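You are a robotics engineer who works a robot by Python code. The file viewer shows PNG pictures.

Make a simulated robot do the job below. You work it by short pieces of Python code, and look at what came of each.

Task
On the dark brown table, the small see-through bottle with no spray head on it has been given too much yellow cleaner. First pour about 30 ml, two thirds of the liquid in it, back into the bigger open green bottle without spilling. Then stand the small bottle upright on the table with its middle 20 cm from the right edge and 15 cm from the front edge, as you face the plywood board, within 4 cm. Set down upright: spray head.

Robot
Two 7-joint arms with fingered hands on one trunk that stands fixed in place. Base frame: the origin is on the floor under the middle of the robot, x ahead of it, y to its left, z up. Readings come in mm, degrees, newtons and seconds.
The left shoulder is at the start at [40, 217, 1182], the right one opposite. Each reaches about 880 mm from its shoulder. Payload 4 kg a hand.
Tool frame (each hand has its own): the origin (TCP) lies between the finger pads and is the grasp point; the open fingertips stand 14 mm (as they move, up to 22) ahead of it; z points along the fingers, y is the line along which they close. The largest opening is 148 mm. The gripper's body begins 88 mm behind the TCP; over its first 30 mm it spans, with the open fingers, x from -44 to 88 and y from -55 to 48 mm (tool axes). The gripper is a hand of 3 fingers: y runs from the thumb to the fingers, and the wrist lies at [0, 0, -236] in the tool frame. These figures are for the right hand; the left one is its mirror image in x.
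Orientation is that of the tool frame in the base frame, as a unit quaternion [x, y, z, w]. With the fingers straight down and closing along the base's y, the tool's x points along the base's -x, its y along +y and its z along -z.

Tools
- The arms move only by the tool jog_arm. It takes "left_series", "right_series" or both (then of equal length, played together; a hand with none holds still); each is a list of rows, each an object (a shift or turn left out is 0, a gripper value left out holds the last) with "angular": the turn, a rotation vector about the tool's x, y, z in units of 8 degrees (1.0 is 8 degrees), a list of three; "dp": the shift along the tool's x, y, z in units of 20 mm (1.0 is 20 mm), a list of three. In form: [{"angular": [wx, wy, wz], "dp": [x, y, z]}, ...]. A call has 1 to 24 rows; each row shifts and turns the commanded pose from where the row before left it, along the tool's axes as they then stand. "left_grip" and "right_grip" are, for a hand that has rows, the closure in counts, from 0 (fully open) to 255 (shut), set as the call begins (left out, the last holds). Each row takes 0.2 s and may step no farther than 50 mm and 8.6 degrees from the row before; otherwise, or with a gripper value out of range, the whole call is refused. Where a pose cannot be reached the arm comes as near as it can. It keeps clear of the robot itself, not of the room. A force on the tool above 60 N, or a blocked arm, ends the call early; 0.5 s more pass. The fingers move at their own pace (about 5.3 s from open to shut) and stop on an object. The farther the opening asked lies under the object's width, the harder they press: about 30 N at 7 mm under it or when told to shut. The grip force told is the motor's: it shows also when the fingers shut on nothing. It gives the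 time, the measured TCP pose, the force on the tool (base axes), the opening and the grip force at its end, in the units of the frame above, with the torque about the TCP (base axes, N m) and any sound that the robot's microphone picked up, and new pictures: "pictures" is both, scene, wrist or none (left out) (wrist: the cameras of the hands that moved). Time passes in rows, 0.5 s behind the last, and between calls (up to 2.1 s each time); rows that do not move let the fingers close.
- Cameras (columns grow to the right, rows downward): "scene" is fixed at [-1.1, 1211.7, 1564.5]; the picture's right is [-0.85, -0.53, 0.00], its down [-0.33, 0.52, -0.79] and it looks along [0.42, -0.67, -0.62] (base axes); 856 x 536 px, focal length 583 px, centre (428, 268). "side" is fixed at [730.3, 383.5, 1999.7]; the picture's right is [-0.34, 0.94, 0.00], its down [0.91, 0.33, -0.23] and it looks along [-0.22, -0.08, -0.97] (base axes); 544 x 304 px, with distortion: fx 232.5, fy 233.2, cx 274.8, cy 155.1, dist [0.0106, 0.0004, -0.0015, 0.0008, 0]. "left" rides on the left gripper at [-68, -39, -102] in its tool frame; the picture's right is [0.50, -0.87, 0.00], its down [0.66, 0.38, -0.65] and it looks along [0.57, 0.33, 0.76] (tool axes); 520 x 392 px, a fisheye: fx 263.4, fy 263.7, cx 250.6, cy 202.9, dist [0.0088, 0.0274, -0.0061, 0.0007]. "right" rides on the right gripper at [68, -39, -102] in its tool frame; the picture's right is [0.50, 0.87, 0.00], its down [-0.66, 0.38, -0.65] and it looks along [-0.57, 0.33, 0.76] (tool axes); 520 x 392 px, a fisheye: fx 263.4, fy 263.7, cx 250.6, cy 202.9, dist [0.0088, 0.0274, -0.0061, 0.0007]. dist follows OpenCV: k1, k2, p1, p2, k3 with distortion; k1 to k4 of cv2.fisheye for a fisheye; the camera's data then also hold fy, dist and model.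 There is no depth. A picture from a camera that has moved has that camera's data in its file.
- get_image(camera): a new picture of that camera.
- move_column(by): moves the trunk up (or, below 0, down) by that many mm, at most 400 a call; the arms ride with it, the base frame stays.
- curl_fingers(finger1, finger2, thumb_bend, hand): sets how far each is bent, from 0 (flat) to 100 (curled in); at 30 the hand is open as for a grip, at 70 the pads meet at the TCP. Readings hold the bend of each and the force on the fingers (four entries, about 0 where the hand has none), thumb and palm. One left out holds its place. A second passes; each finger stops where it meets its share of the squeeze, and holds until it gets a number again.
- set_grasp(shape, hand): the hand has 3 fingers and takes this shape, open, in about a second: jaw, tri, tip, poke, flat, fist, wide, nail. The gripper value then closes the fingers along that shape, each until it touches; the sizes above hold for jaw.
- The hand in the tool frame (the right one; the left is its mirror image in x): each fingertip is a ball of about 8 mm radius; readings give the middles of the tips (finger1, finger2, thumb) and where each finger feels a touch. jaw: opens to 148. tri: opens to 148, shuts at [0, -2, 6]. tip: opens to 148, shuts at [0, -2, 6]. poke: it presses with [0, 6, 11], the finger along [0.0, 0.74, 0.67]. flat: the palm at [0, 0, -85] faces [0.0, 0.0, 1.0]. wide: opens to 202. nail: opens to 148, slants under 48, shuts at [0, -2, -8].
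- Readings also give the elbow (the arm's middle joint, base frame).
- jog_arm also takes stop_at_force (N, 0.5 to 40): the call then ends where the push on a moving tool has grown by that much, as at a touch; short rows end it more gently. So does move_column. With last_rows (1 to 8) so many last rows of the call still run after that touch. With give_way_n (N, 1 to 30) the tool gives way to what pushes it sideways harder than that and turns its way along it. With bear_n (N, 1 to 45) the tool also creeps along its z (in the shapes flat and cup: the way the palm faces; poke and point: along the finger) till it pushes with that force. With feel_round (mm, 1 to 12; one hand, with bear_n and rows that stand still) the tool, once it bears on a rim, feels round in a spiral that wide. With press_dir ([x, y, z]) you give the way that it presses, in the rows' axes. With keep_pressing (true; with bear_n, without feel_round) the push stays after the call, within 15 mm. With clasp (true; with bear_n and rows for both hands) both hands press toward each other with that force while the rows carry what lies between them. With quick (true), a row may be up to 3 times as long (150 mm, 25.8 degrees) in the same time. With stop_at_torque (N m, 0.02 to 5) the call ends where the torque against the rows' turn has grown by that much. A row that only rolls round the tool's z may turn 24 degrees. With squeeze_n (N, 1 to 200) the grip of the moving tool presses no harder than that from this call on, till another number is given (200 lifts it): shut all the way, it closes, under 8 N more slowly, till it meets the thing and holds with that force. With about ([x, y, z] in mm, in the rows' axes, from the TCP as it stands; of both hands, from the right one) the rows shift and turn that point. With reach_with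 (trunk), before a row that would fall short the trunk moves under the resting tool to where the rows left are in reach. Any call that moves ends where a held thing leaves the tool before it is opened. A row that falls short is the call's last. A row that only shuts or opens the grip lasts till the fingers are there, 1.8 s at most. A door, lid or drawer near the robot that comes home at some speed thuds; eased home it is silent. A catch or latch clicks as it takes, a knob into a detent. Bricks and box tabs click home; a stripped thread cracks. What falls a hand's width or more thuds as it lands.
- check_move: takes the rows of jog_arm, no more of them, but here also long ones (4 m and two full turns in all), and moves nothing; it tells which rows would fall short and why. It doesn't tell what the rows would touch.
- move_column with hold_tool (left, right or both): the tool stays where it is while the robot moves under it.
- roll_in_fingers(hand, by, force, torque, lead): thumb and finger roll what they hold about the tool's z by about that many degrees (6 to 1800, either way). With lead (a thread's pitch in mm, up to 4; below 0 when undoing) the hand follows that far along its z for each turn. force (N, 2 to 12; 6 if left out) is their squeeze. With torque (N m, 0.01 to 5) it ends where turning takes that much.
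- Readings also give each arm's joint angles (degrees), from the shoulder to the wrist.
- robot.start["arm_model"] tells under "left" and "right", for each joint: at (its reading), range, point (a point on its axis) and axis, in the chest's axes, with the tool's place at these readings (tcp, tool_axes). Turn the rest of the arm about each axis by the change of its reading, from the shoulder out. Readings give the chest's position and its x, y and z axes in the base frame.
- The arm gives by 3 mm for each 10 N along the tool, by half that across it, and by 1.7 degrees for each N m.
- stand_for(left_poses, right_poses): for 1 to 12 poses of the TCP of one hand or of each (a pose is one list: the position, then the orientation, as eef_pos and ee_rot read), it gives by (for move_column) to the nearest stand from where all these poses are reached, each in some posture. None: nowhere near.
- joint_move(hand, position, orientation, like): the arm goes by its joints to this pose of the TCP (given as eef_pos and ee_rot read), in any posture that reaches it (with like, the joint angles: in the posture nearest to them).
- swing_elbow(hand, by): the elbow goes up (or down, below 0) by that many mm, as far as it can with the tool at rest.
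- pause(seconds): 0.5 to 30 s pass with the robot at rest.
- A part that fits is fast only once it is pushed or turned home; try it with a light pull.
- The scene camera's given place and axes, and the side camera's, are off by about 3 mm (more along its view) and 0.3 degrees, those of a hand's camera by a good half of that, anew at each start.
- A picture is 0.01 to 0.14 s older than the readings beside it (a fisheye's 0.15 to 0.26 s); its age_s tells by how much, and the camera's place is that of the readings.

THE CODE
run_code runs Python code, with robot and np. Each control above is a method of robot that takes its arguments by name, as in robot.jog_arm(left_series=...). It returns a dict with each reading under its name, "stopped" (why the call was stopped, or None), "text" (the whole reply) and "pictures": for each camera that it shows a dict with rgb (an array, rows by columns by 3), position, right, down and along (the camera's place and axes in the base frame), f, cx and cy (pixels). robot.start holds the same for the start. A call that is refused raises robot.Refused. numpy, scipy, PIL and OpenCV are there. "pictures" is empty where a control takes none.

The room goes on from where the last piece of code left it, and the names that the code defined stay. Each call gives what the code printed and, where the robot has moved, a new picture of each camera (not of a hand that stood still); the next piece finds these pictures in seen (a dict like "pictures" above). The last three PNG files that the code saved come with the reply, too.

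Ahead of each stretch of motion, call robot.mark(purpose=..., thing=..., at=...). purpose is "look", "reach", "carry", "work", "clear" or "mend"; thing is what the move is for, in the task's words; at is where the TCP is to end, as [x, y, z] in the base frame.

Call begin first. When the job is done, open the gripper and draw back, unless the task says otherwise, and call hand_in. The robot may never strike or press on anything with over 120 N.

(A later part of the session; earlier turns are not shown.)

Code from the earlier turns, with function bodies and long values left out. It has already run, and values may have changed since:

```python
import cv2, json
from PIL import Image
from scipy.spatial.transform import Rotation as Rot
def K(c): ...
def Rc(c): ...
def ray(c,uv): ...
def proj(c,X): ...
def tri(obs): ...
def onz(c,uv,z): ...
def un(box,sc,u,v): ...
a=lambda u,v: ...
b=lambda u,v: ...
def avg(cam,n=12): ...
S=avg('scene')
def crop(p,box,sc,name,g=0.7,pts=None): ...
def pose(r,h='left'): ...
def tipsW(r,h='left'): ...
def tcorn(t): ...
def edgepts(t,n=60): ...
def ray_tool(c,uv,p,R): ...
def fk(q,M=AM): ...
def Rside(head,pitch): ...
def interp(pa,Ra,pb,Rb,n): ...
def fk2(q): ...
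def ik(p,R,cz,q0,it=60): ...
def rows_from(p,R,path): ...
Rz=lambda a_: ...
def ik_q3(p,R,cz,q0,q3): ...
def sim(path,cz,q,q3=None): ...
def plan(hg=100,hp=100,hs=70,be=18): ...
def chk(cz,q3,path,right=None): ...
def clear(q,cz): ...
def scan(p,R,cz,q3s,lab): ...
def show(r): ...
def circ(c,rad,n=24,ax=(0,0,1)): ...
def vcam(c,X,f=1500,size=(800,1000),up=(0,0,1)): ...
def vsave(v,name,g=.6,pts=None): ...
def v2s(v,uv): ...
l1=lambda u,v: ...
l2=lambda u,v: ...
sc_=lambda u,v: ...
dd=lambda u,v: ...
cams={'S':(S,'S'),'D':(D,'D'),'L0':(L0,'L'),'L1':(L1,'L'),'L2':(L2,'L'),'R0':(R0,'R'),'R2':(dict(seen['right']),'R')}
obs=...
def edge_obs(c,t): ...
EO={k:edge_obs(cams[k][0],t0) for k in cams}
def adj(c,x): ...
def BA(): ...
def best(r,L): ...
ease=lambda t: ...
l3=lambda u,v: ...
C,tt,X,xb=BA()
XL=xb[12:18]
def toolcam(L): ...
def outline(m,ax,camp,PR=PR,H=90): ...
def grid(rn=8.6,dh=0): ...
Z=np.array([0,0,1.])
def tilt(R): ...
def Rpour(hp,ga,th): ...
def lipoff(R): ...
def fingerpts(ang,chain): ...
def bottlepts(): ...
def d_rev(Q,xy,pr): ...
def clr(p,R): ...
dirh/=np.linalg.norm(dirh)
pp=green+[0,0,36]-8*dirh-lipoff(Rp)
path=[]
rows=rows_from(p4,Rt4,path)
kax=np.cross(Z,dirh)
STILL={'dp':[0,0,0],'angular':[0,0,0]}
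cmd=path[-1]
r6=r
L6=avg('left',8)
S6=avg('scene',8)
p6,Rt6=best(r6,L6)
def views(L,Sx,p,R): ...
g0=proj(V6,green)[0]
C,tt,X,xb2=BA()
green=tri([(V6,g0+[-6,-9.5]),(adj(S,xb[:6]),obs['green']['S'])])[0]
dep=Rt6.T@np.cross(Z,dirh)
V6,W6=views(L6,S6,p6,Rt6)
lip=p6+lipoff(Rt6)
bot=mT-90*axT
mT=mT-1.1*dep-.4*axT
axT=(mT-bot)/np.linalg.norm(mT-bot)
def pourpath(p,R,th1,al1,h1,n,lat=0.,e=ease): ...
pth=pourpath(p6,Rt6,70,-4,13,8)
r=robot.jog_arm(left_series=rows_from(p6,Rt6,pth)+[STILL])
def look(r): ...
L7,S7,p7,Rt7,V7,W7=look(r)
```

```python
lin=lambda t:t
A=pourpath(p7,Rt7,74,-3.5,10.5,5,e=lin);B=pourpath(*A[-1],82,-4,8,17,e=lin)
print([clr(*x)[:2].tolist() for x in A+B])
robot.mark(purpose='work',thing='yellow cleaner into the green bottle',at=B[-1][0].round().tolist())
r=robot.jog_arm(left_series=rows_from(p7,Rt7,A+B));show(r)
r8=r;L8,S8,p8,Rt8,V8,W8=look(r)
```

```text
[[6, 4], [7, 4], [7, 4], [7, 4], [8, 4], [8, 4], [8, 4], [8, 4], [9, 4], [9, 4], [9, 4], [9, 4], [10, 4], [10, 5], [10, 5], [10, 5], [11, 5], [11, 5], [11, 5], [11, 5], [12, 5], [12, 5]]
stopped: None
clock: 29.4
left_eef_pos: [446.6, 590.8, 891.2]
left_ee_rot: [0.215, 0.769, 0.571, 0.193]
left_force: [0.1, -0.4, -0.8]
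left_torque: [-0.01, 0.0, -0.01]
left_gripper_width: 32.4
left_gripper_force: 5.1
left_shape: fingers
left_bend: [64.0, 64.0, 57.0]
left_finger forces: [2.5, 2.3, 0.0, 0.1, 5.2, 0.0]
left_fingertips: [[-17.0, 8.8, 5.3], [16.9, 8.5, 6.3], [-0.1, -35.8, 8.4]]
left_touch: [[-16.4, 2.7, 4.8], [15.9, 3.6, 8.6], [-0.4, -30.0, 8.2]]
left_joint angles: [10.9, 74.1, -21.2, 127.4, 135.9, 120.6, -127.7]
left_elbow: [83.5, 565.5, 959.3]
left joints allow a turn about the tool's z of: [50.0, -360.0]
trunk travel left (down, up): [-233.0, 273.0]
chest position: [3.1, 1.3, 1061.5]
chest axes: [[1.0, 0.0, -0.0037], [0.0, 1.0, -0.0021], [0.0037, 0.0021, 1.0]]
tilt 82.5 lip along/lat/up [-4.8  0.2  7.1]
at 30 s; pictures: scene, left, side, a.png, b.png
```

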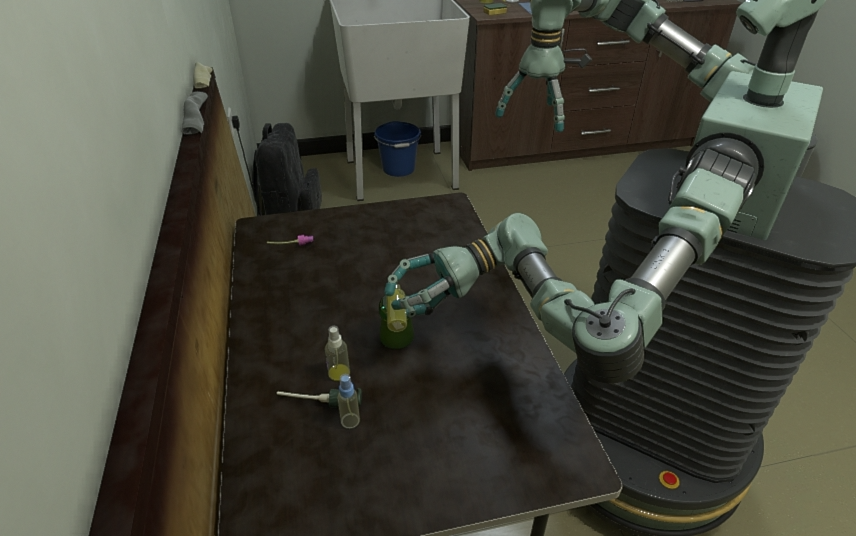

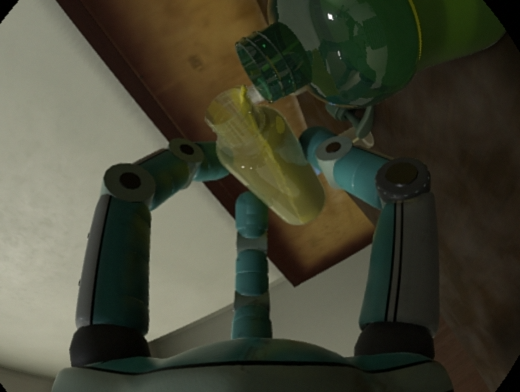

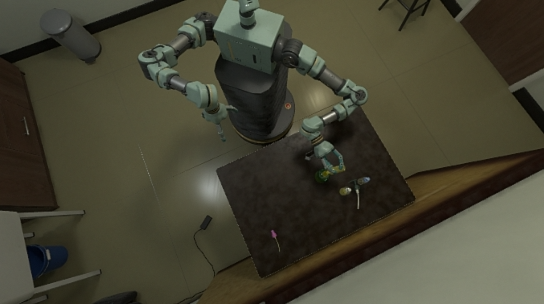

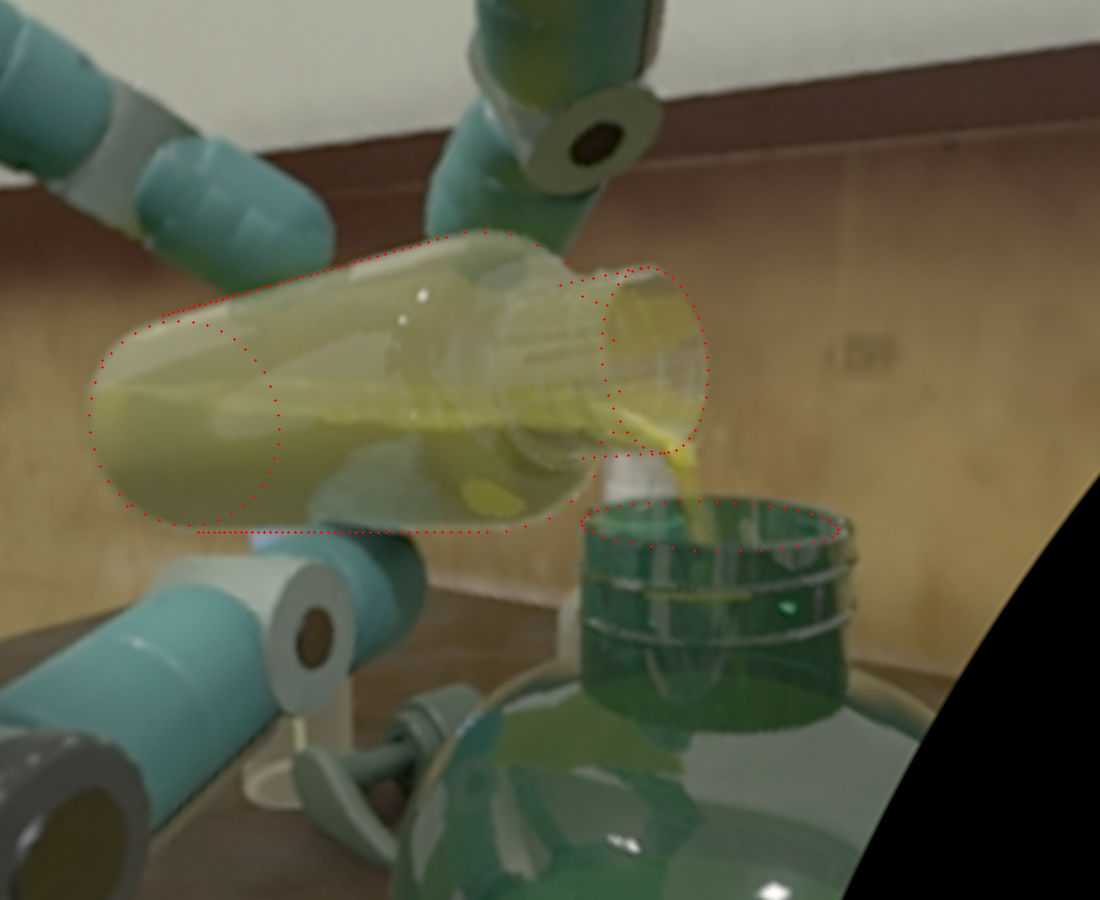

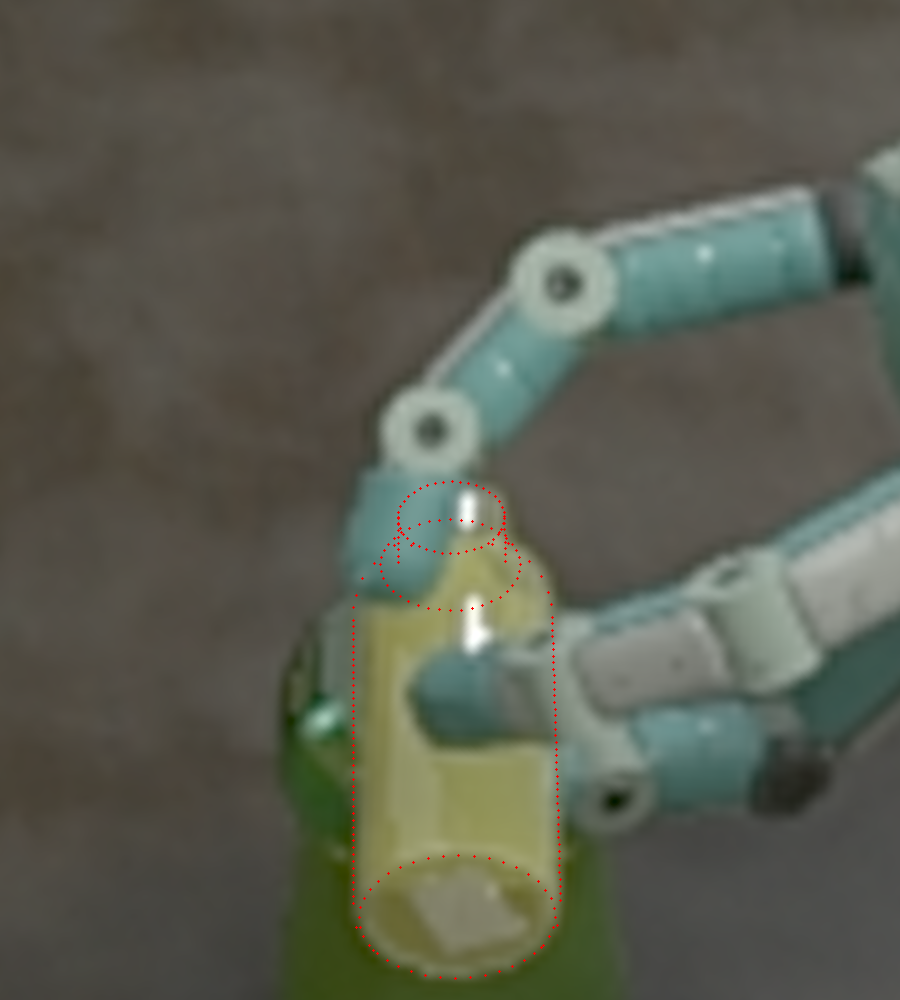

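```python
IH=np.array([1,66.5,69.3,72,74.4,76.6,90]);IR=np.array([16.5,16.5,15.9,14.3,11.8,8.7,8.7]);GG=grid(8.7,-1)
def level(p,R,vol):
    a_=R@axT;dn=-(Z-a_[2]*a_);dn/=np.linalg.norm(dn);e2=np.cross(a_,dn);o=p+R@mT-90*a_
    zs=np.sort(o[2]+GG[:,0]*dn[2]+GG[:,2]*a_[2]);zl=zs[int(vol*1000/.125)];out=[]
    for h in np.arange(1,90,.5 if a_[2]>.5 else 1.5):
        rr=np.interp(h,IH,IR);x=(zl-o[2]-h*a_[2])/dn[2]
        if abs(x)<rr:
            for sg in(1,-1):out.append(o+h*a_+x*dn+sg*np.sqrt(rr*rr-x*x)*e2)
    return zl-(p+lipoff(R))[2],np.array(out)
def levels(L,p,R,vols,name='a.png'):
    T=toolcam(L);T['position']=p+R@T['position'];T['right'],T['down'],T['along']=(R@Rc(T)).T
    V=vcam(T,p+R@(mT-35*axT),1900,(1400,800));im=np.clip(V['f32'],0,255);im=np.ascontiguousarray(np.clip((im-25)*2.2,0,255).astype(np.uint8));raw=im.copy()
    for v,col in zip(vols,((255,0,0),(0,0,255),(255,0,255))):
        hd,Q=level(p,R,v);print(v,col,'head',round(hd,1))
        for u in proj(V,Q):cv2.circle(im,tuple(np.round(u).astype(int).tolist()),1,col,-1)
    Image.fromarray(np.vstack([im,raw])).save(name)
levels(L8,p8,Rt8,(27,32,37))
```

```text
27 (255, 0, 0) head 0.3
32 (0, 0, 255) head 2.3
37 (255, 0, 255) head 4.2
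at 30 s; pictures: a.png
```

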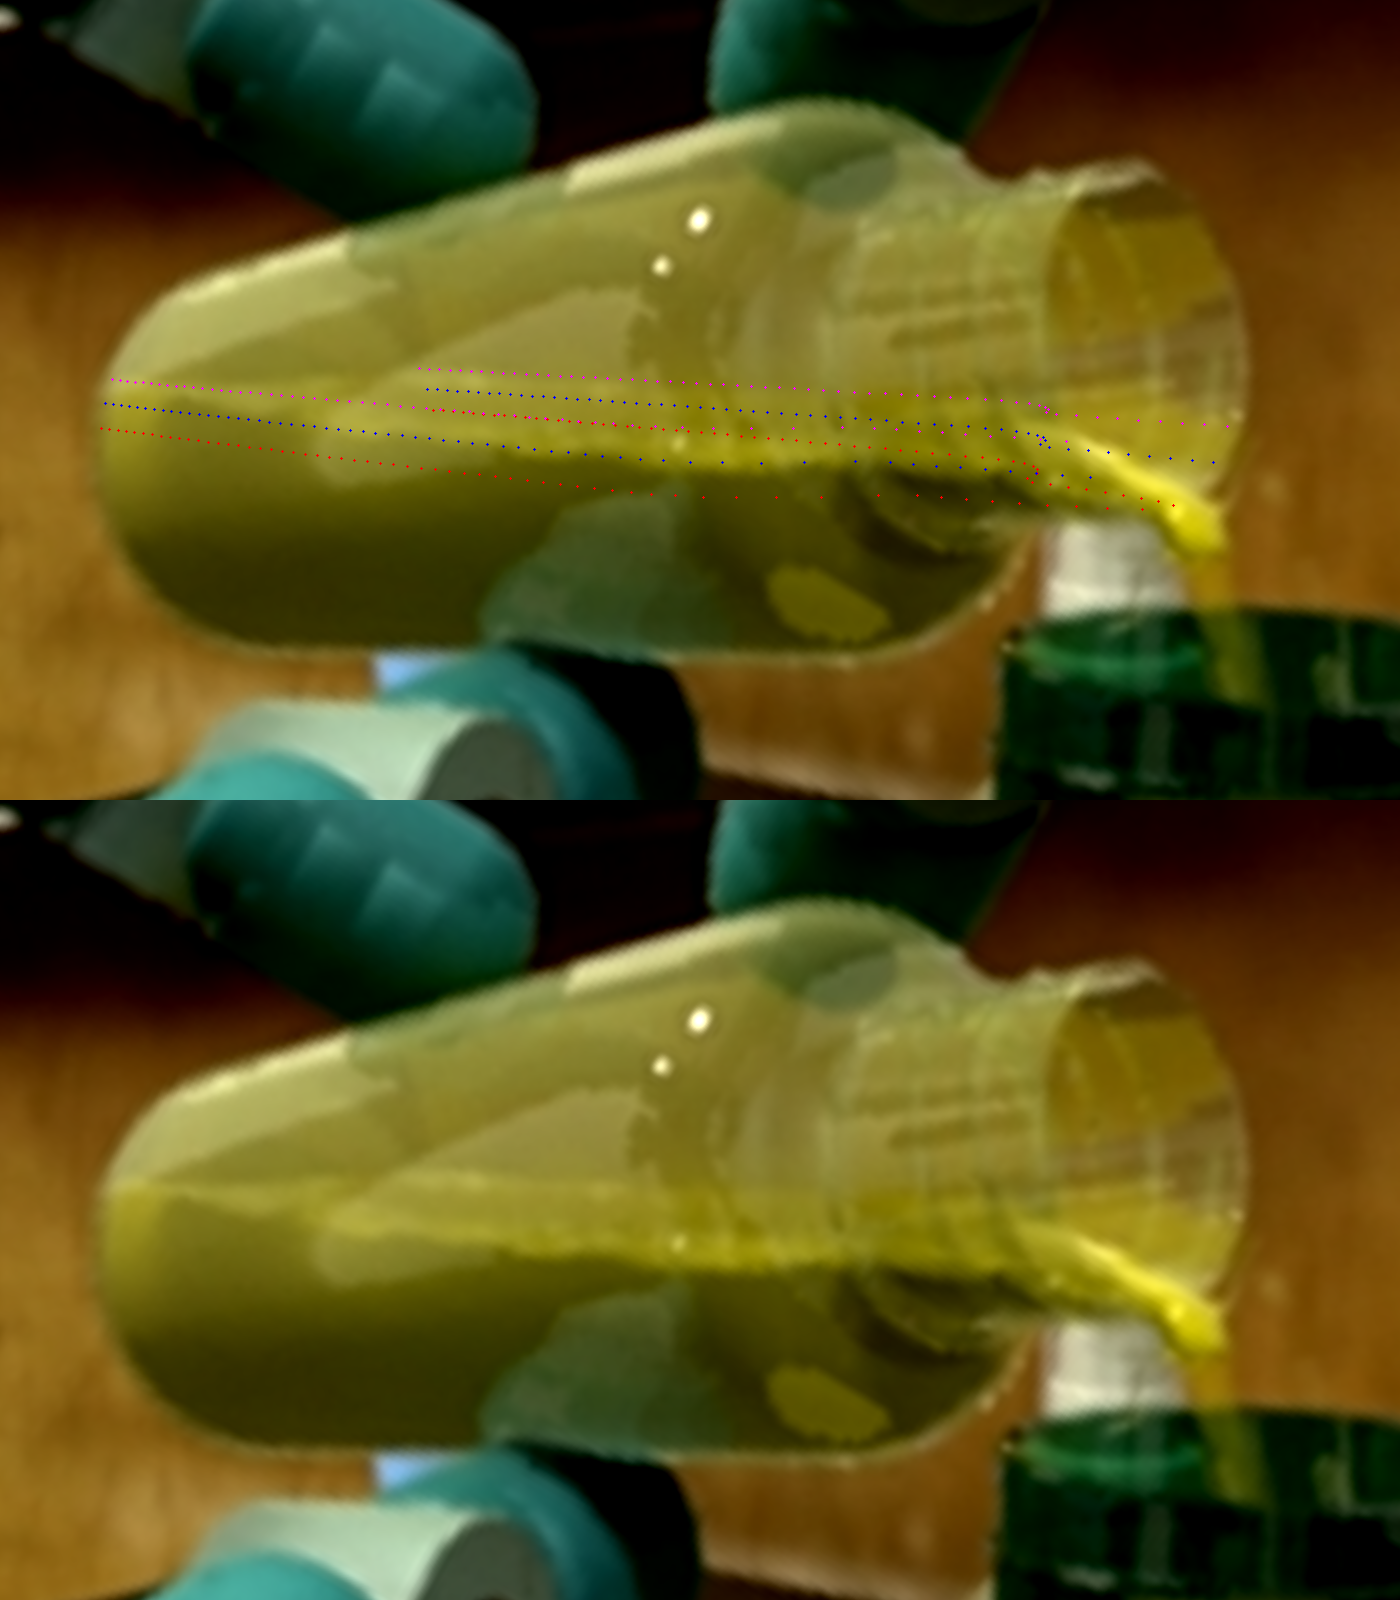

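```python
A=pourpath(p8,Rt8,88.5,-4,7,14,e=lin)
robot.mark(purpose='work',thing='yellow cleaner into the green bottle',at=A[-1][0].round().tolist())
r=robot.jog_arm(left_series=rows_from(p8,Rt8,A)+[STILL]*4);show(r)
r9=r;L9,S9,p9,Rt9,V9,W9=look(r)
levels(L9,p9,Rt9,(15,20),'c.png')
```

```text
stopped: None
clock: 33.2
left_eef_pos: [449.3, 590.2, 897.1]
left_ee_rot: [0.238, 0.75, 0.595, 0.164]
left_force: [1.0, 0.7, -0.4]
left_mean force: [-0.03, 0.19, -0.22]
left_torque: [0.03, 0.0, -0.03]
left_gripper_width: 32.4
left_gripper_force: 5.2
left_shape: fingers
left_bend: [64.0, 64.0, 57.0]
left_finger forces: [2.5, 2.3, 0.0, 0.0, 5.3, 0.0]
left_fingertips: [[-17.0, 8.8, 5.3], [16.9, 8.5, 6.3], [-0.1, -35.8, 8.4]]
left_touch: [[-17.0, 3.5, 5.1], [16.0, 3.5, 9.5], [0.0, -29.6, 8.7]]
left_joint angles: [14.3, 72.8, -24.7, 126.9, 131.2, 123.8, -135.4]
left_elbow: [96.1, 564.1, 953.9]
left joints allow a turn about the tool's z of: [40.0, -360.0]
trunk travel left (down, up): [-233.0, 273.0]
chest position: [3.1, 1.3, 1061.6]
chest axes: [[1.0, 0.0, -0.0038], [0.0, 1.0, -0.0021], [0.0038, 0.0021, 1.0]]
tilt 88.0 lip along/lat/up [-4.7  1.7  8.2]
15 (255, 0, 0) head 0.3
20 (0, 0, 255) head 2.4
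at 33 s; pictures: scene, left, side, a.png, b.png, c.png
```

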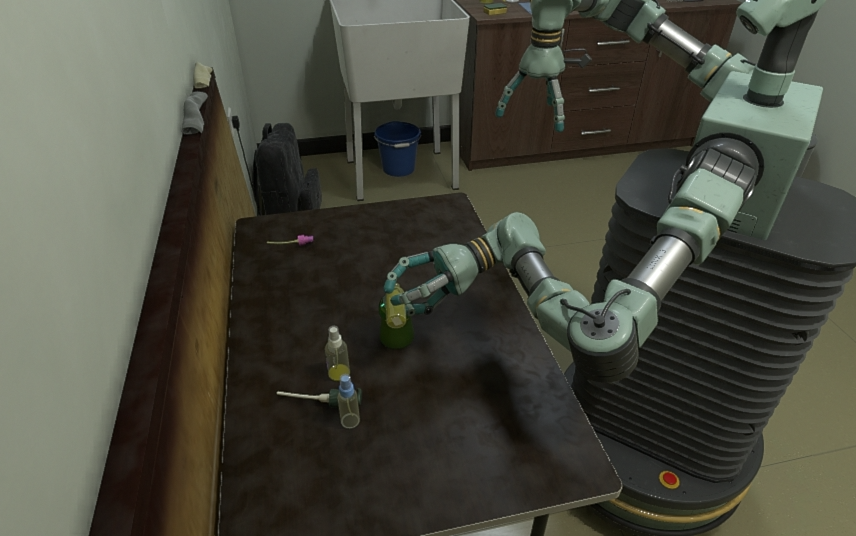

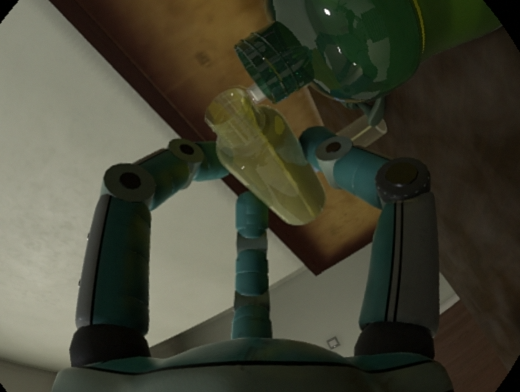

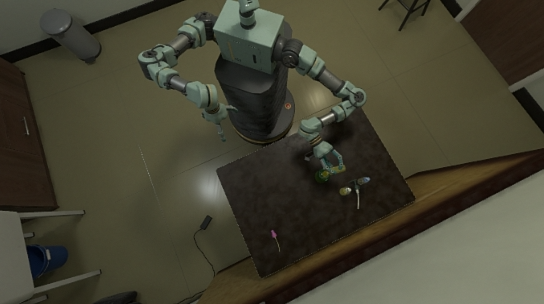

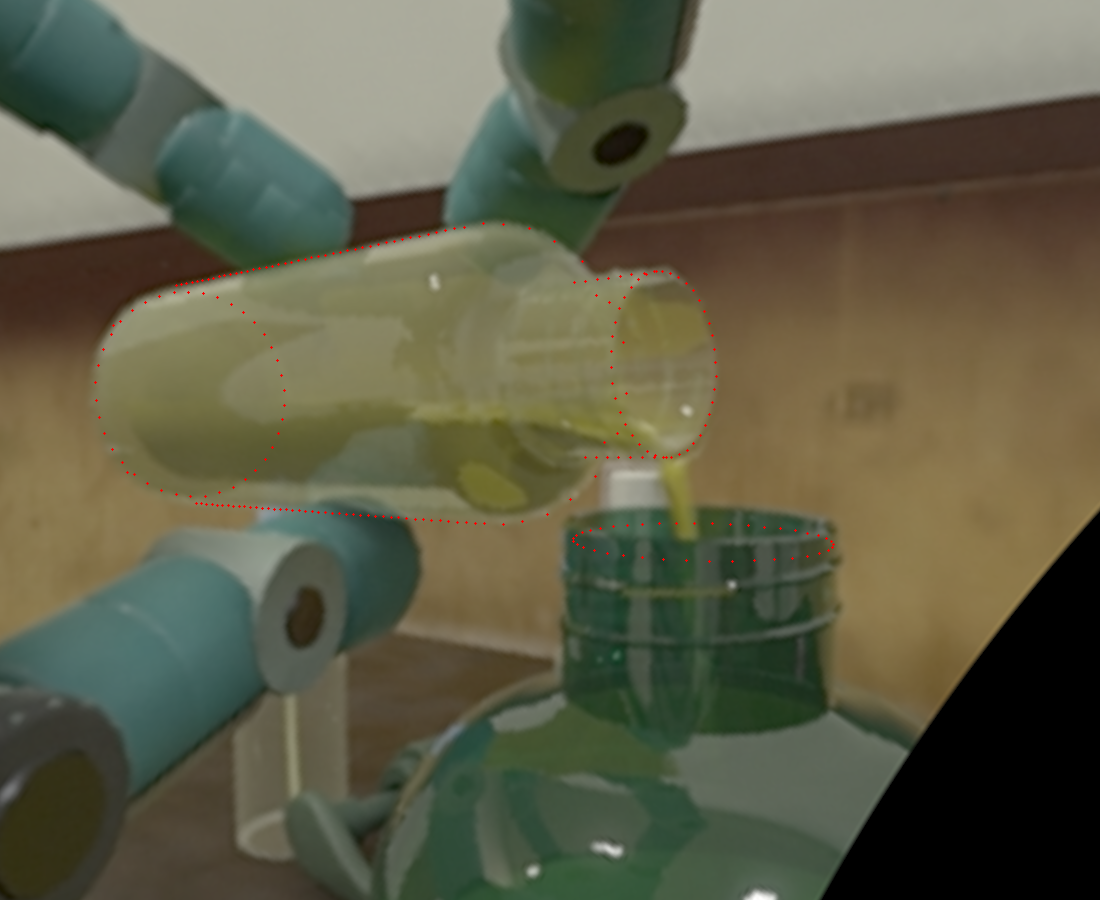

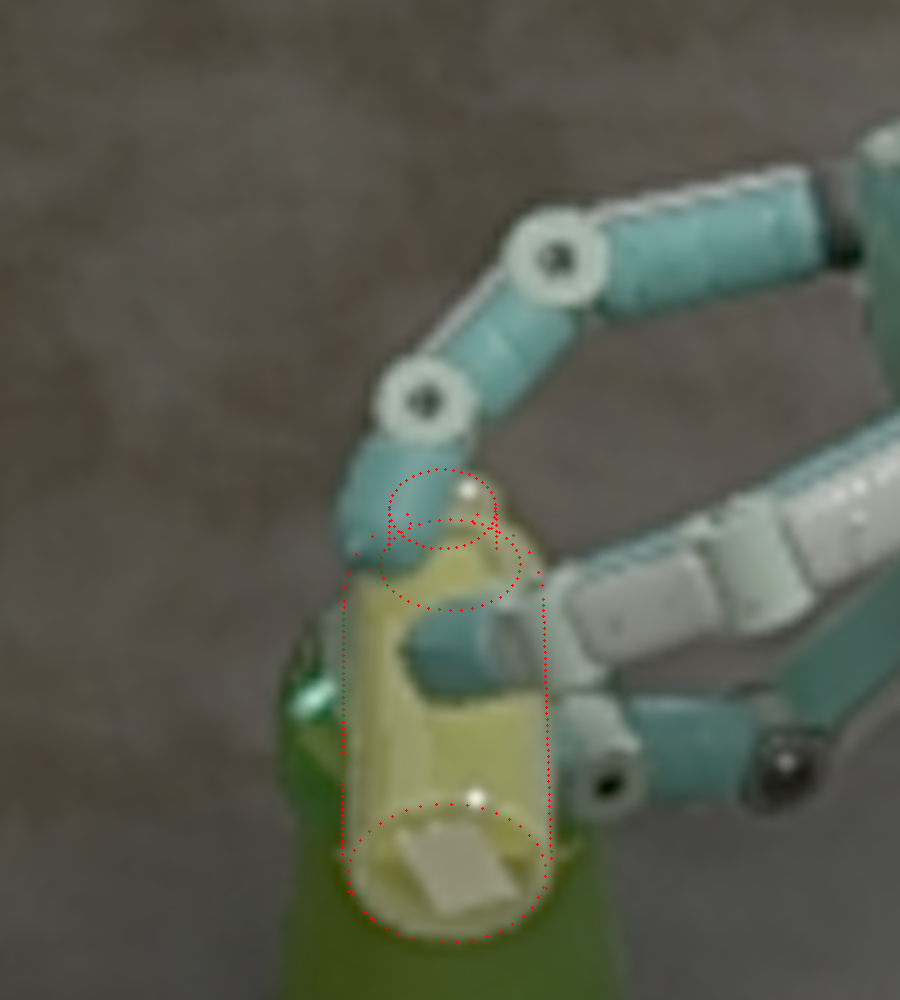

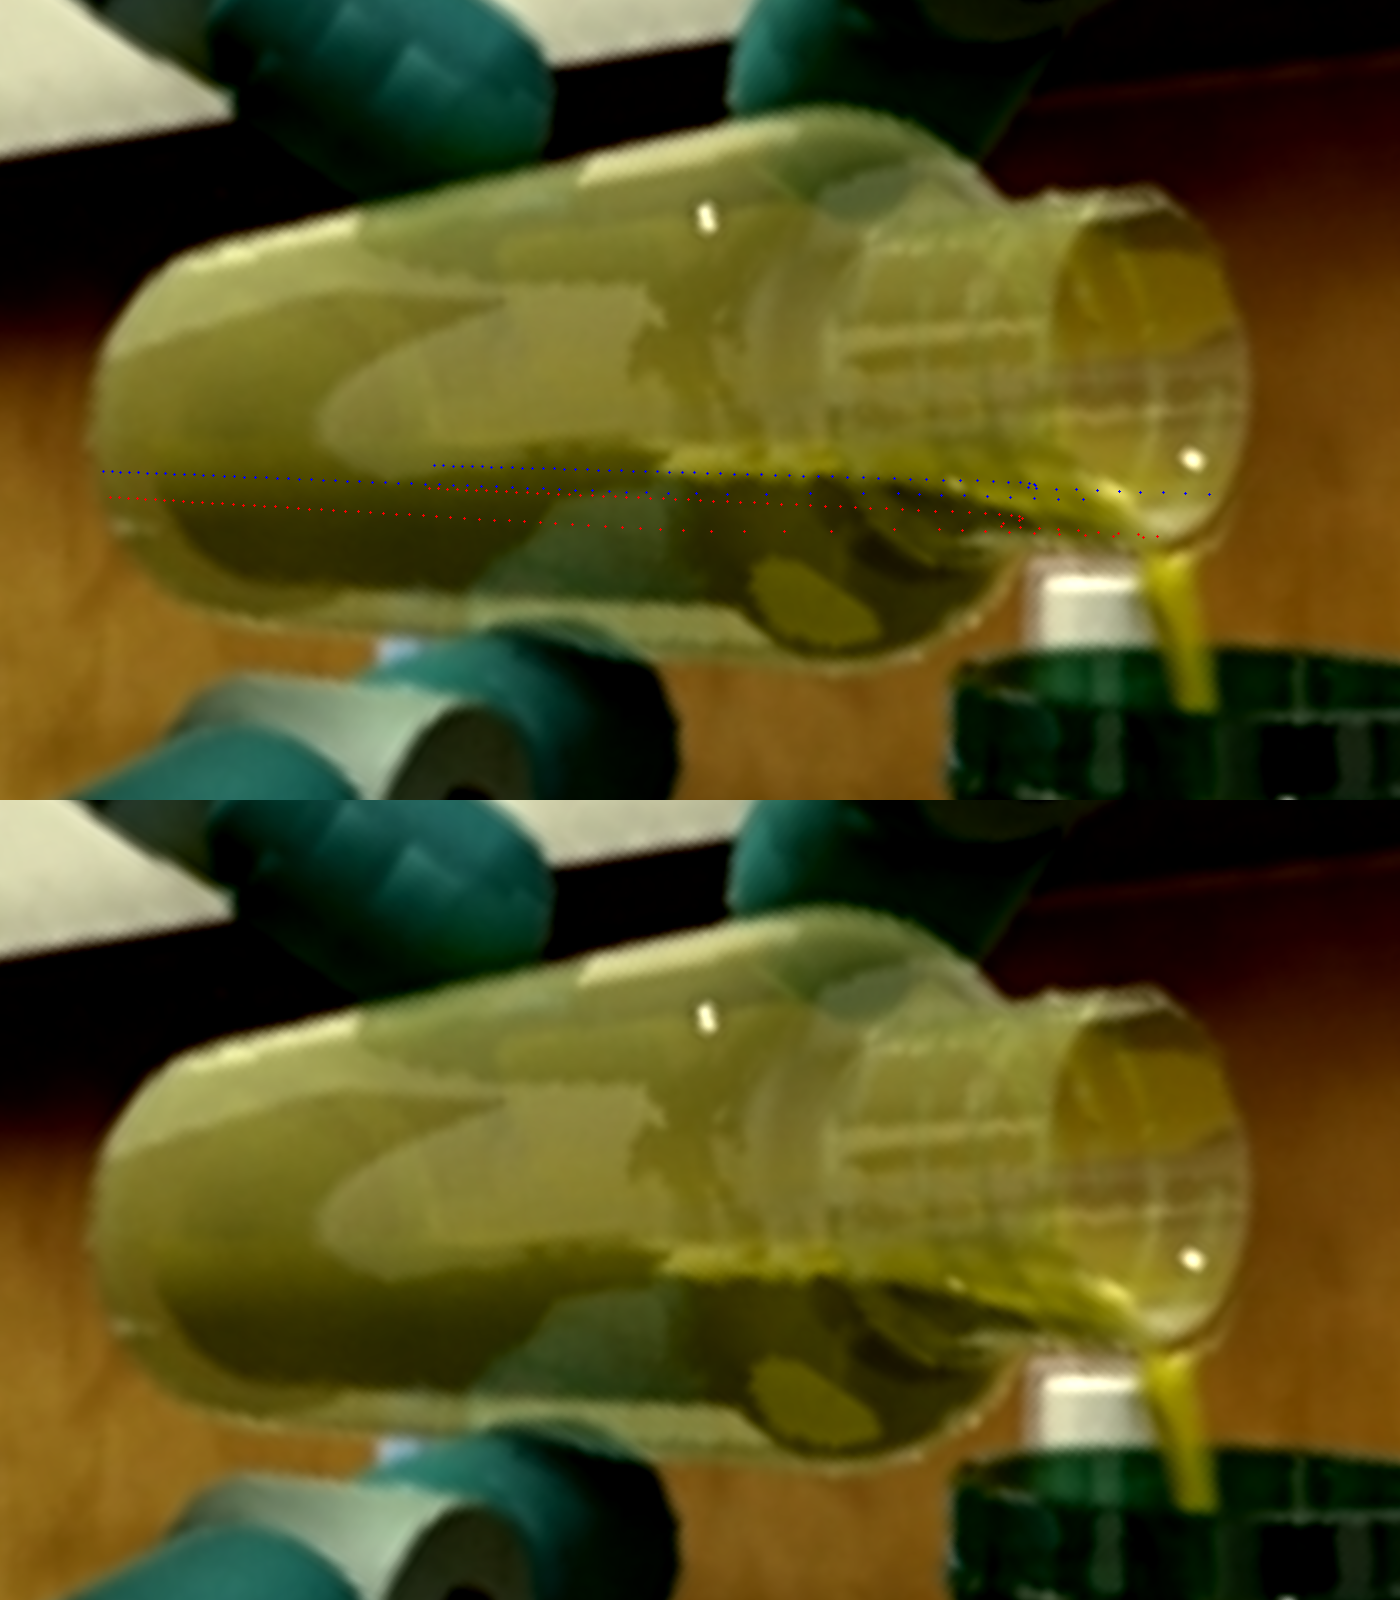

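```python
l=p9+lipoff(Rt9)-green
A=pourpath(p9,Rt9,90,-4.0,l[2],5,lat=1.2,e=lin)
robot.mark(purpose='work',thing='yellow cleaner into the green bottle',at=A[-1][0].round().tolist())
r=robot.jog_arm(left_series=rows_from(p9,Rt9,A)+[STILL]*5);show(r)
r10=r;L10,S10,p10,Rt10,V10,W10=look(r)
levels(L10,p10,Rt10,(15,20),'c.png')
```

```text
stopped: None
clock: 35.5
left_eef_pos: [448.9, 589.6, 896.9]
left_ee_rot: [0.246, 0.744, 0.603, 0.152]
left_force: [-0.1, 0.1, -1.2]
left_mean force: [0.14, 0.17, -0.24]
left_torque: [-0.01, 0.0, -0.02]
left_gripper_width: 32.4
left_gripper_force: 5.5
left_shape: fingers
left_bend: [64.0, 64.0, 57.0]
left_finger forces: [2.6, 2.4, 0.1, 0.0, 5.3, 0.0]
left_fingertips: [[-17.0, 8.8, 5.3], [16.9, 8.5, 6.3], [-0.1, -35.8, 8.4]]
left_touch: [[-16.2, 3.1, 5.3], [16.2, 2.7, 8.9], [0.0, -29.7, 8.5]]
left_joint angles: [15.5, 72.4, -25.9, 126.8, 129.4, 125.2, -138.3]
left_elbow: [95.8, 561.6, 950.8]
left joints allow a turn about the tool's z of: [40.0, -360.0]
trunk travel left (down, up): [-233.0, 273.0]
chest position: [3.1, 1.3, 1061.6]
chest axes: [[1.0, 0.0, -0.0038], [0.0, 1.0, -0.0021], [0.0038, 0.0021, 1.0]]
tilt 90.0 lip along/lat/up [-4.2  1.8  7. ]
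15 (255, 0, 0) head 2.3
20 (0, 0, 255) head 4.3
at 36 s; pictures: scene, side, a.png, b.png, c.png
```

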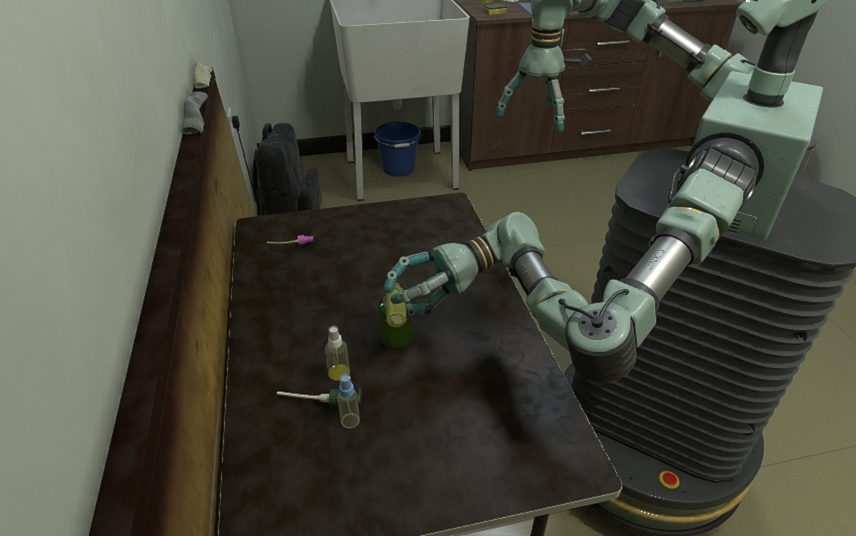

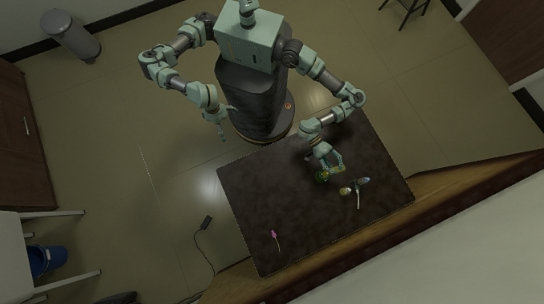

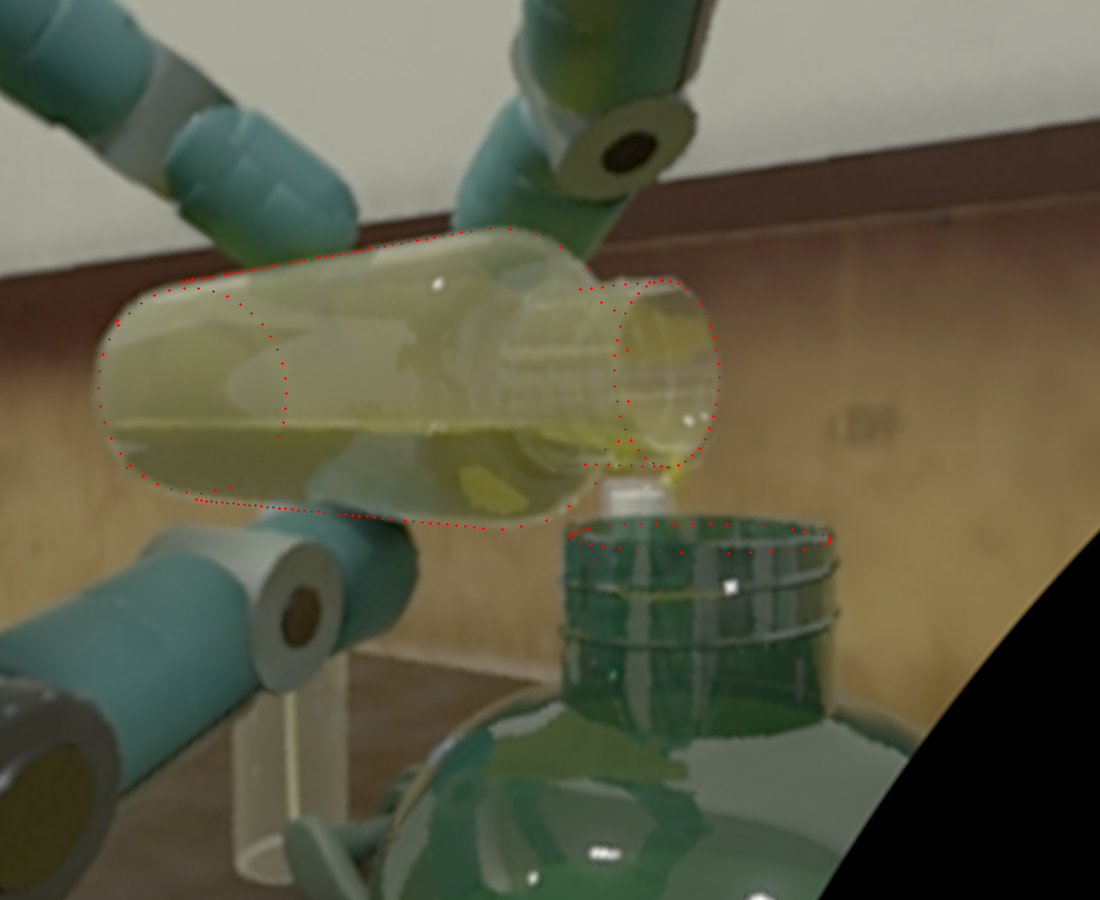

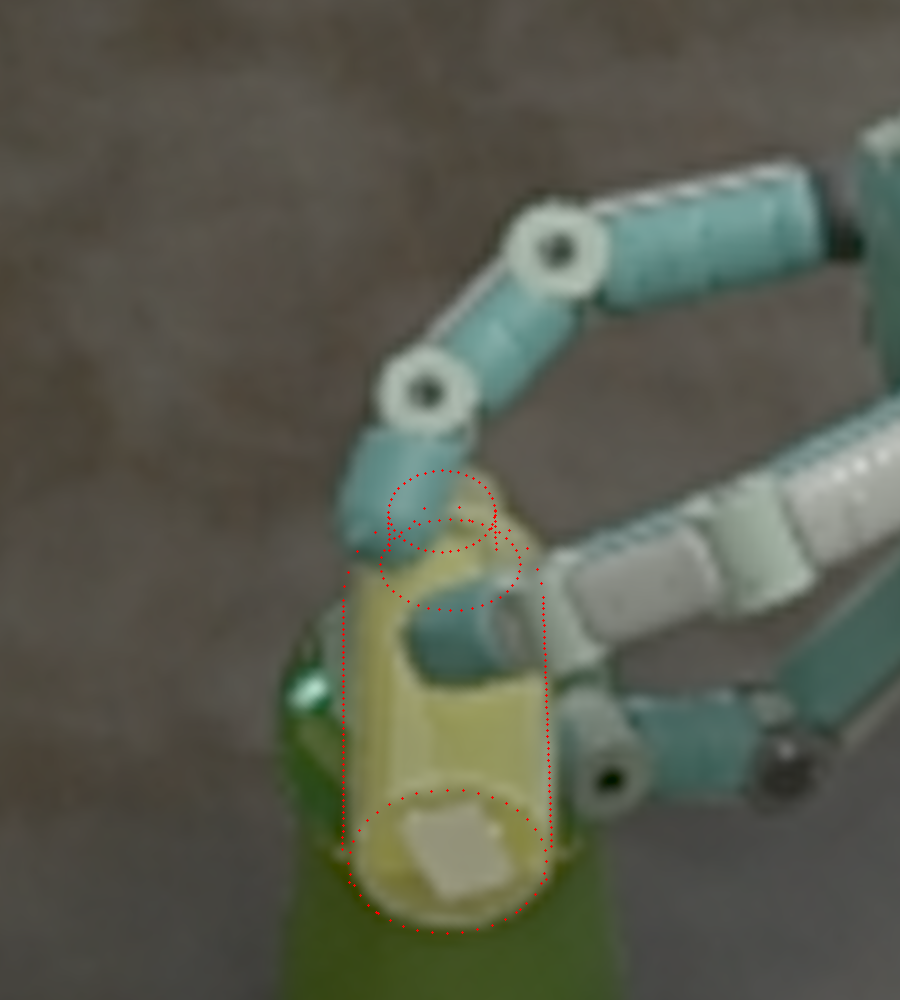

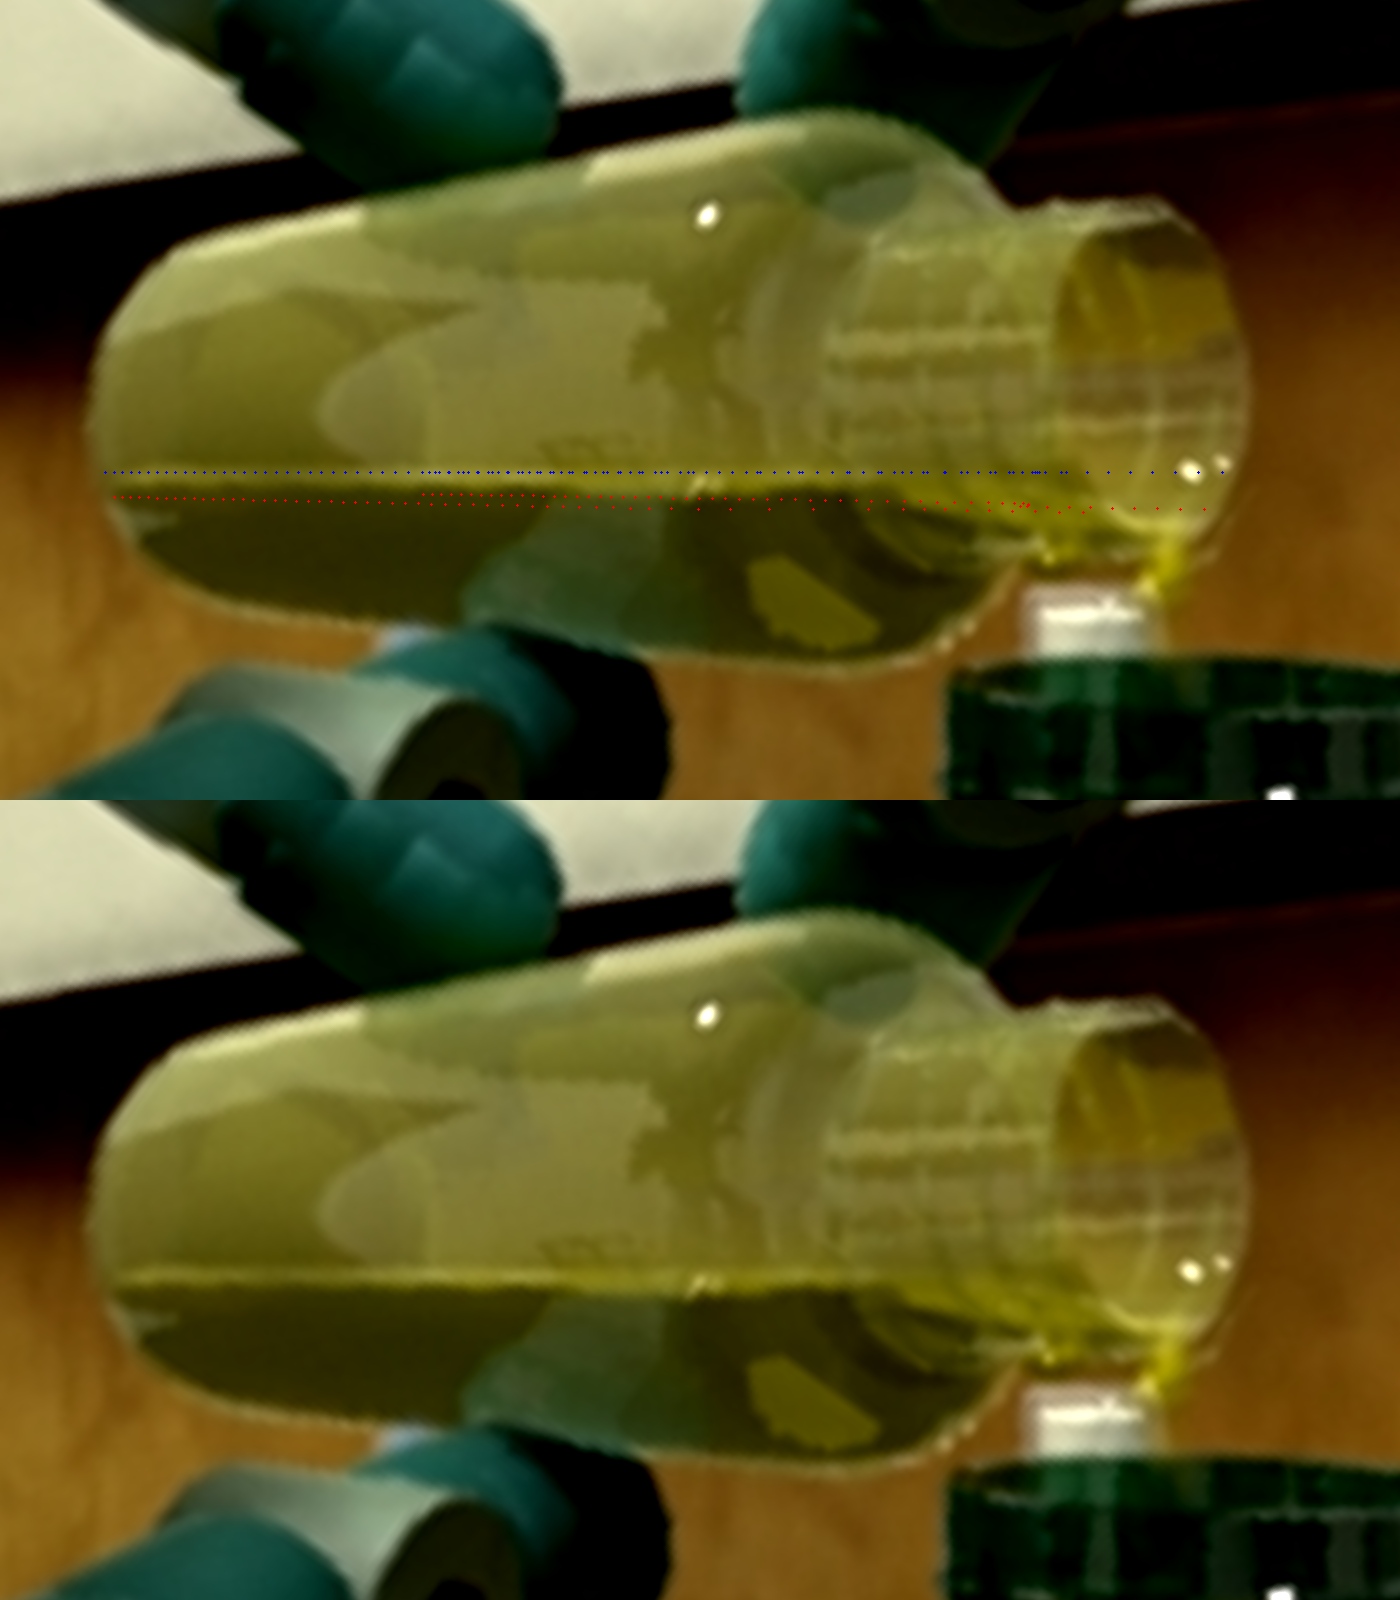

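```python
out=[]
for L,p,R in ((L7,p7,Rt7),(L9,p9,Rt9),(L10,p10,Rt10)):
    T=toolcam(L);T['position']=p+R@T['position'];T['right'],T['down'],T['along']=(R@Rc(T)).T
    V=vcam(T,green-[0,0,45],800,(600,1000));im=np.ascontiguousarray((255*(np.clip(V['f32'],0,255)/255)**.5).astype(np.uint8))
    for zz,col in ((810,(255,0,0)),(820,(0,0,255))):
        for u in proj(V,circ(np.r_[green[:2],zz],29,60)):cv2.circle(im,tuple(np.round(u).astype(int).tolist()),1,col,-1)
    for u in proj(V,circ(green,12.5)):cv2.circle(im,tuple(np.round(u).astype(int).tolist()),1,(255,0,0),-1)
    out.append(im)
Image.fromarray(np.hstack(out)).save('a.png')
V=vcam(T,green+[0,0,5],3500,(1200,800));vsave(V,'b.png',.6)
```

```text
at 36 s; pictures: a.png, b.png
```

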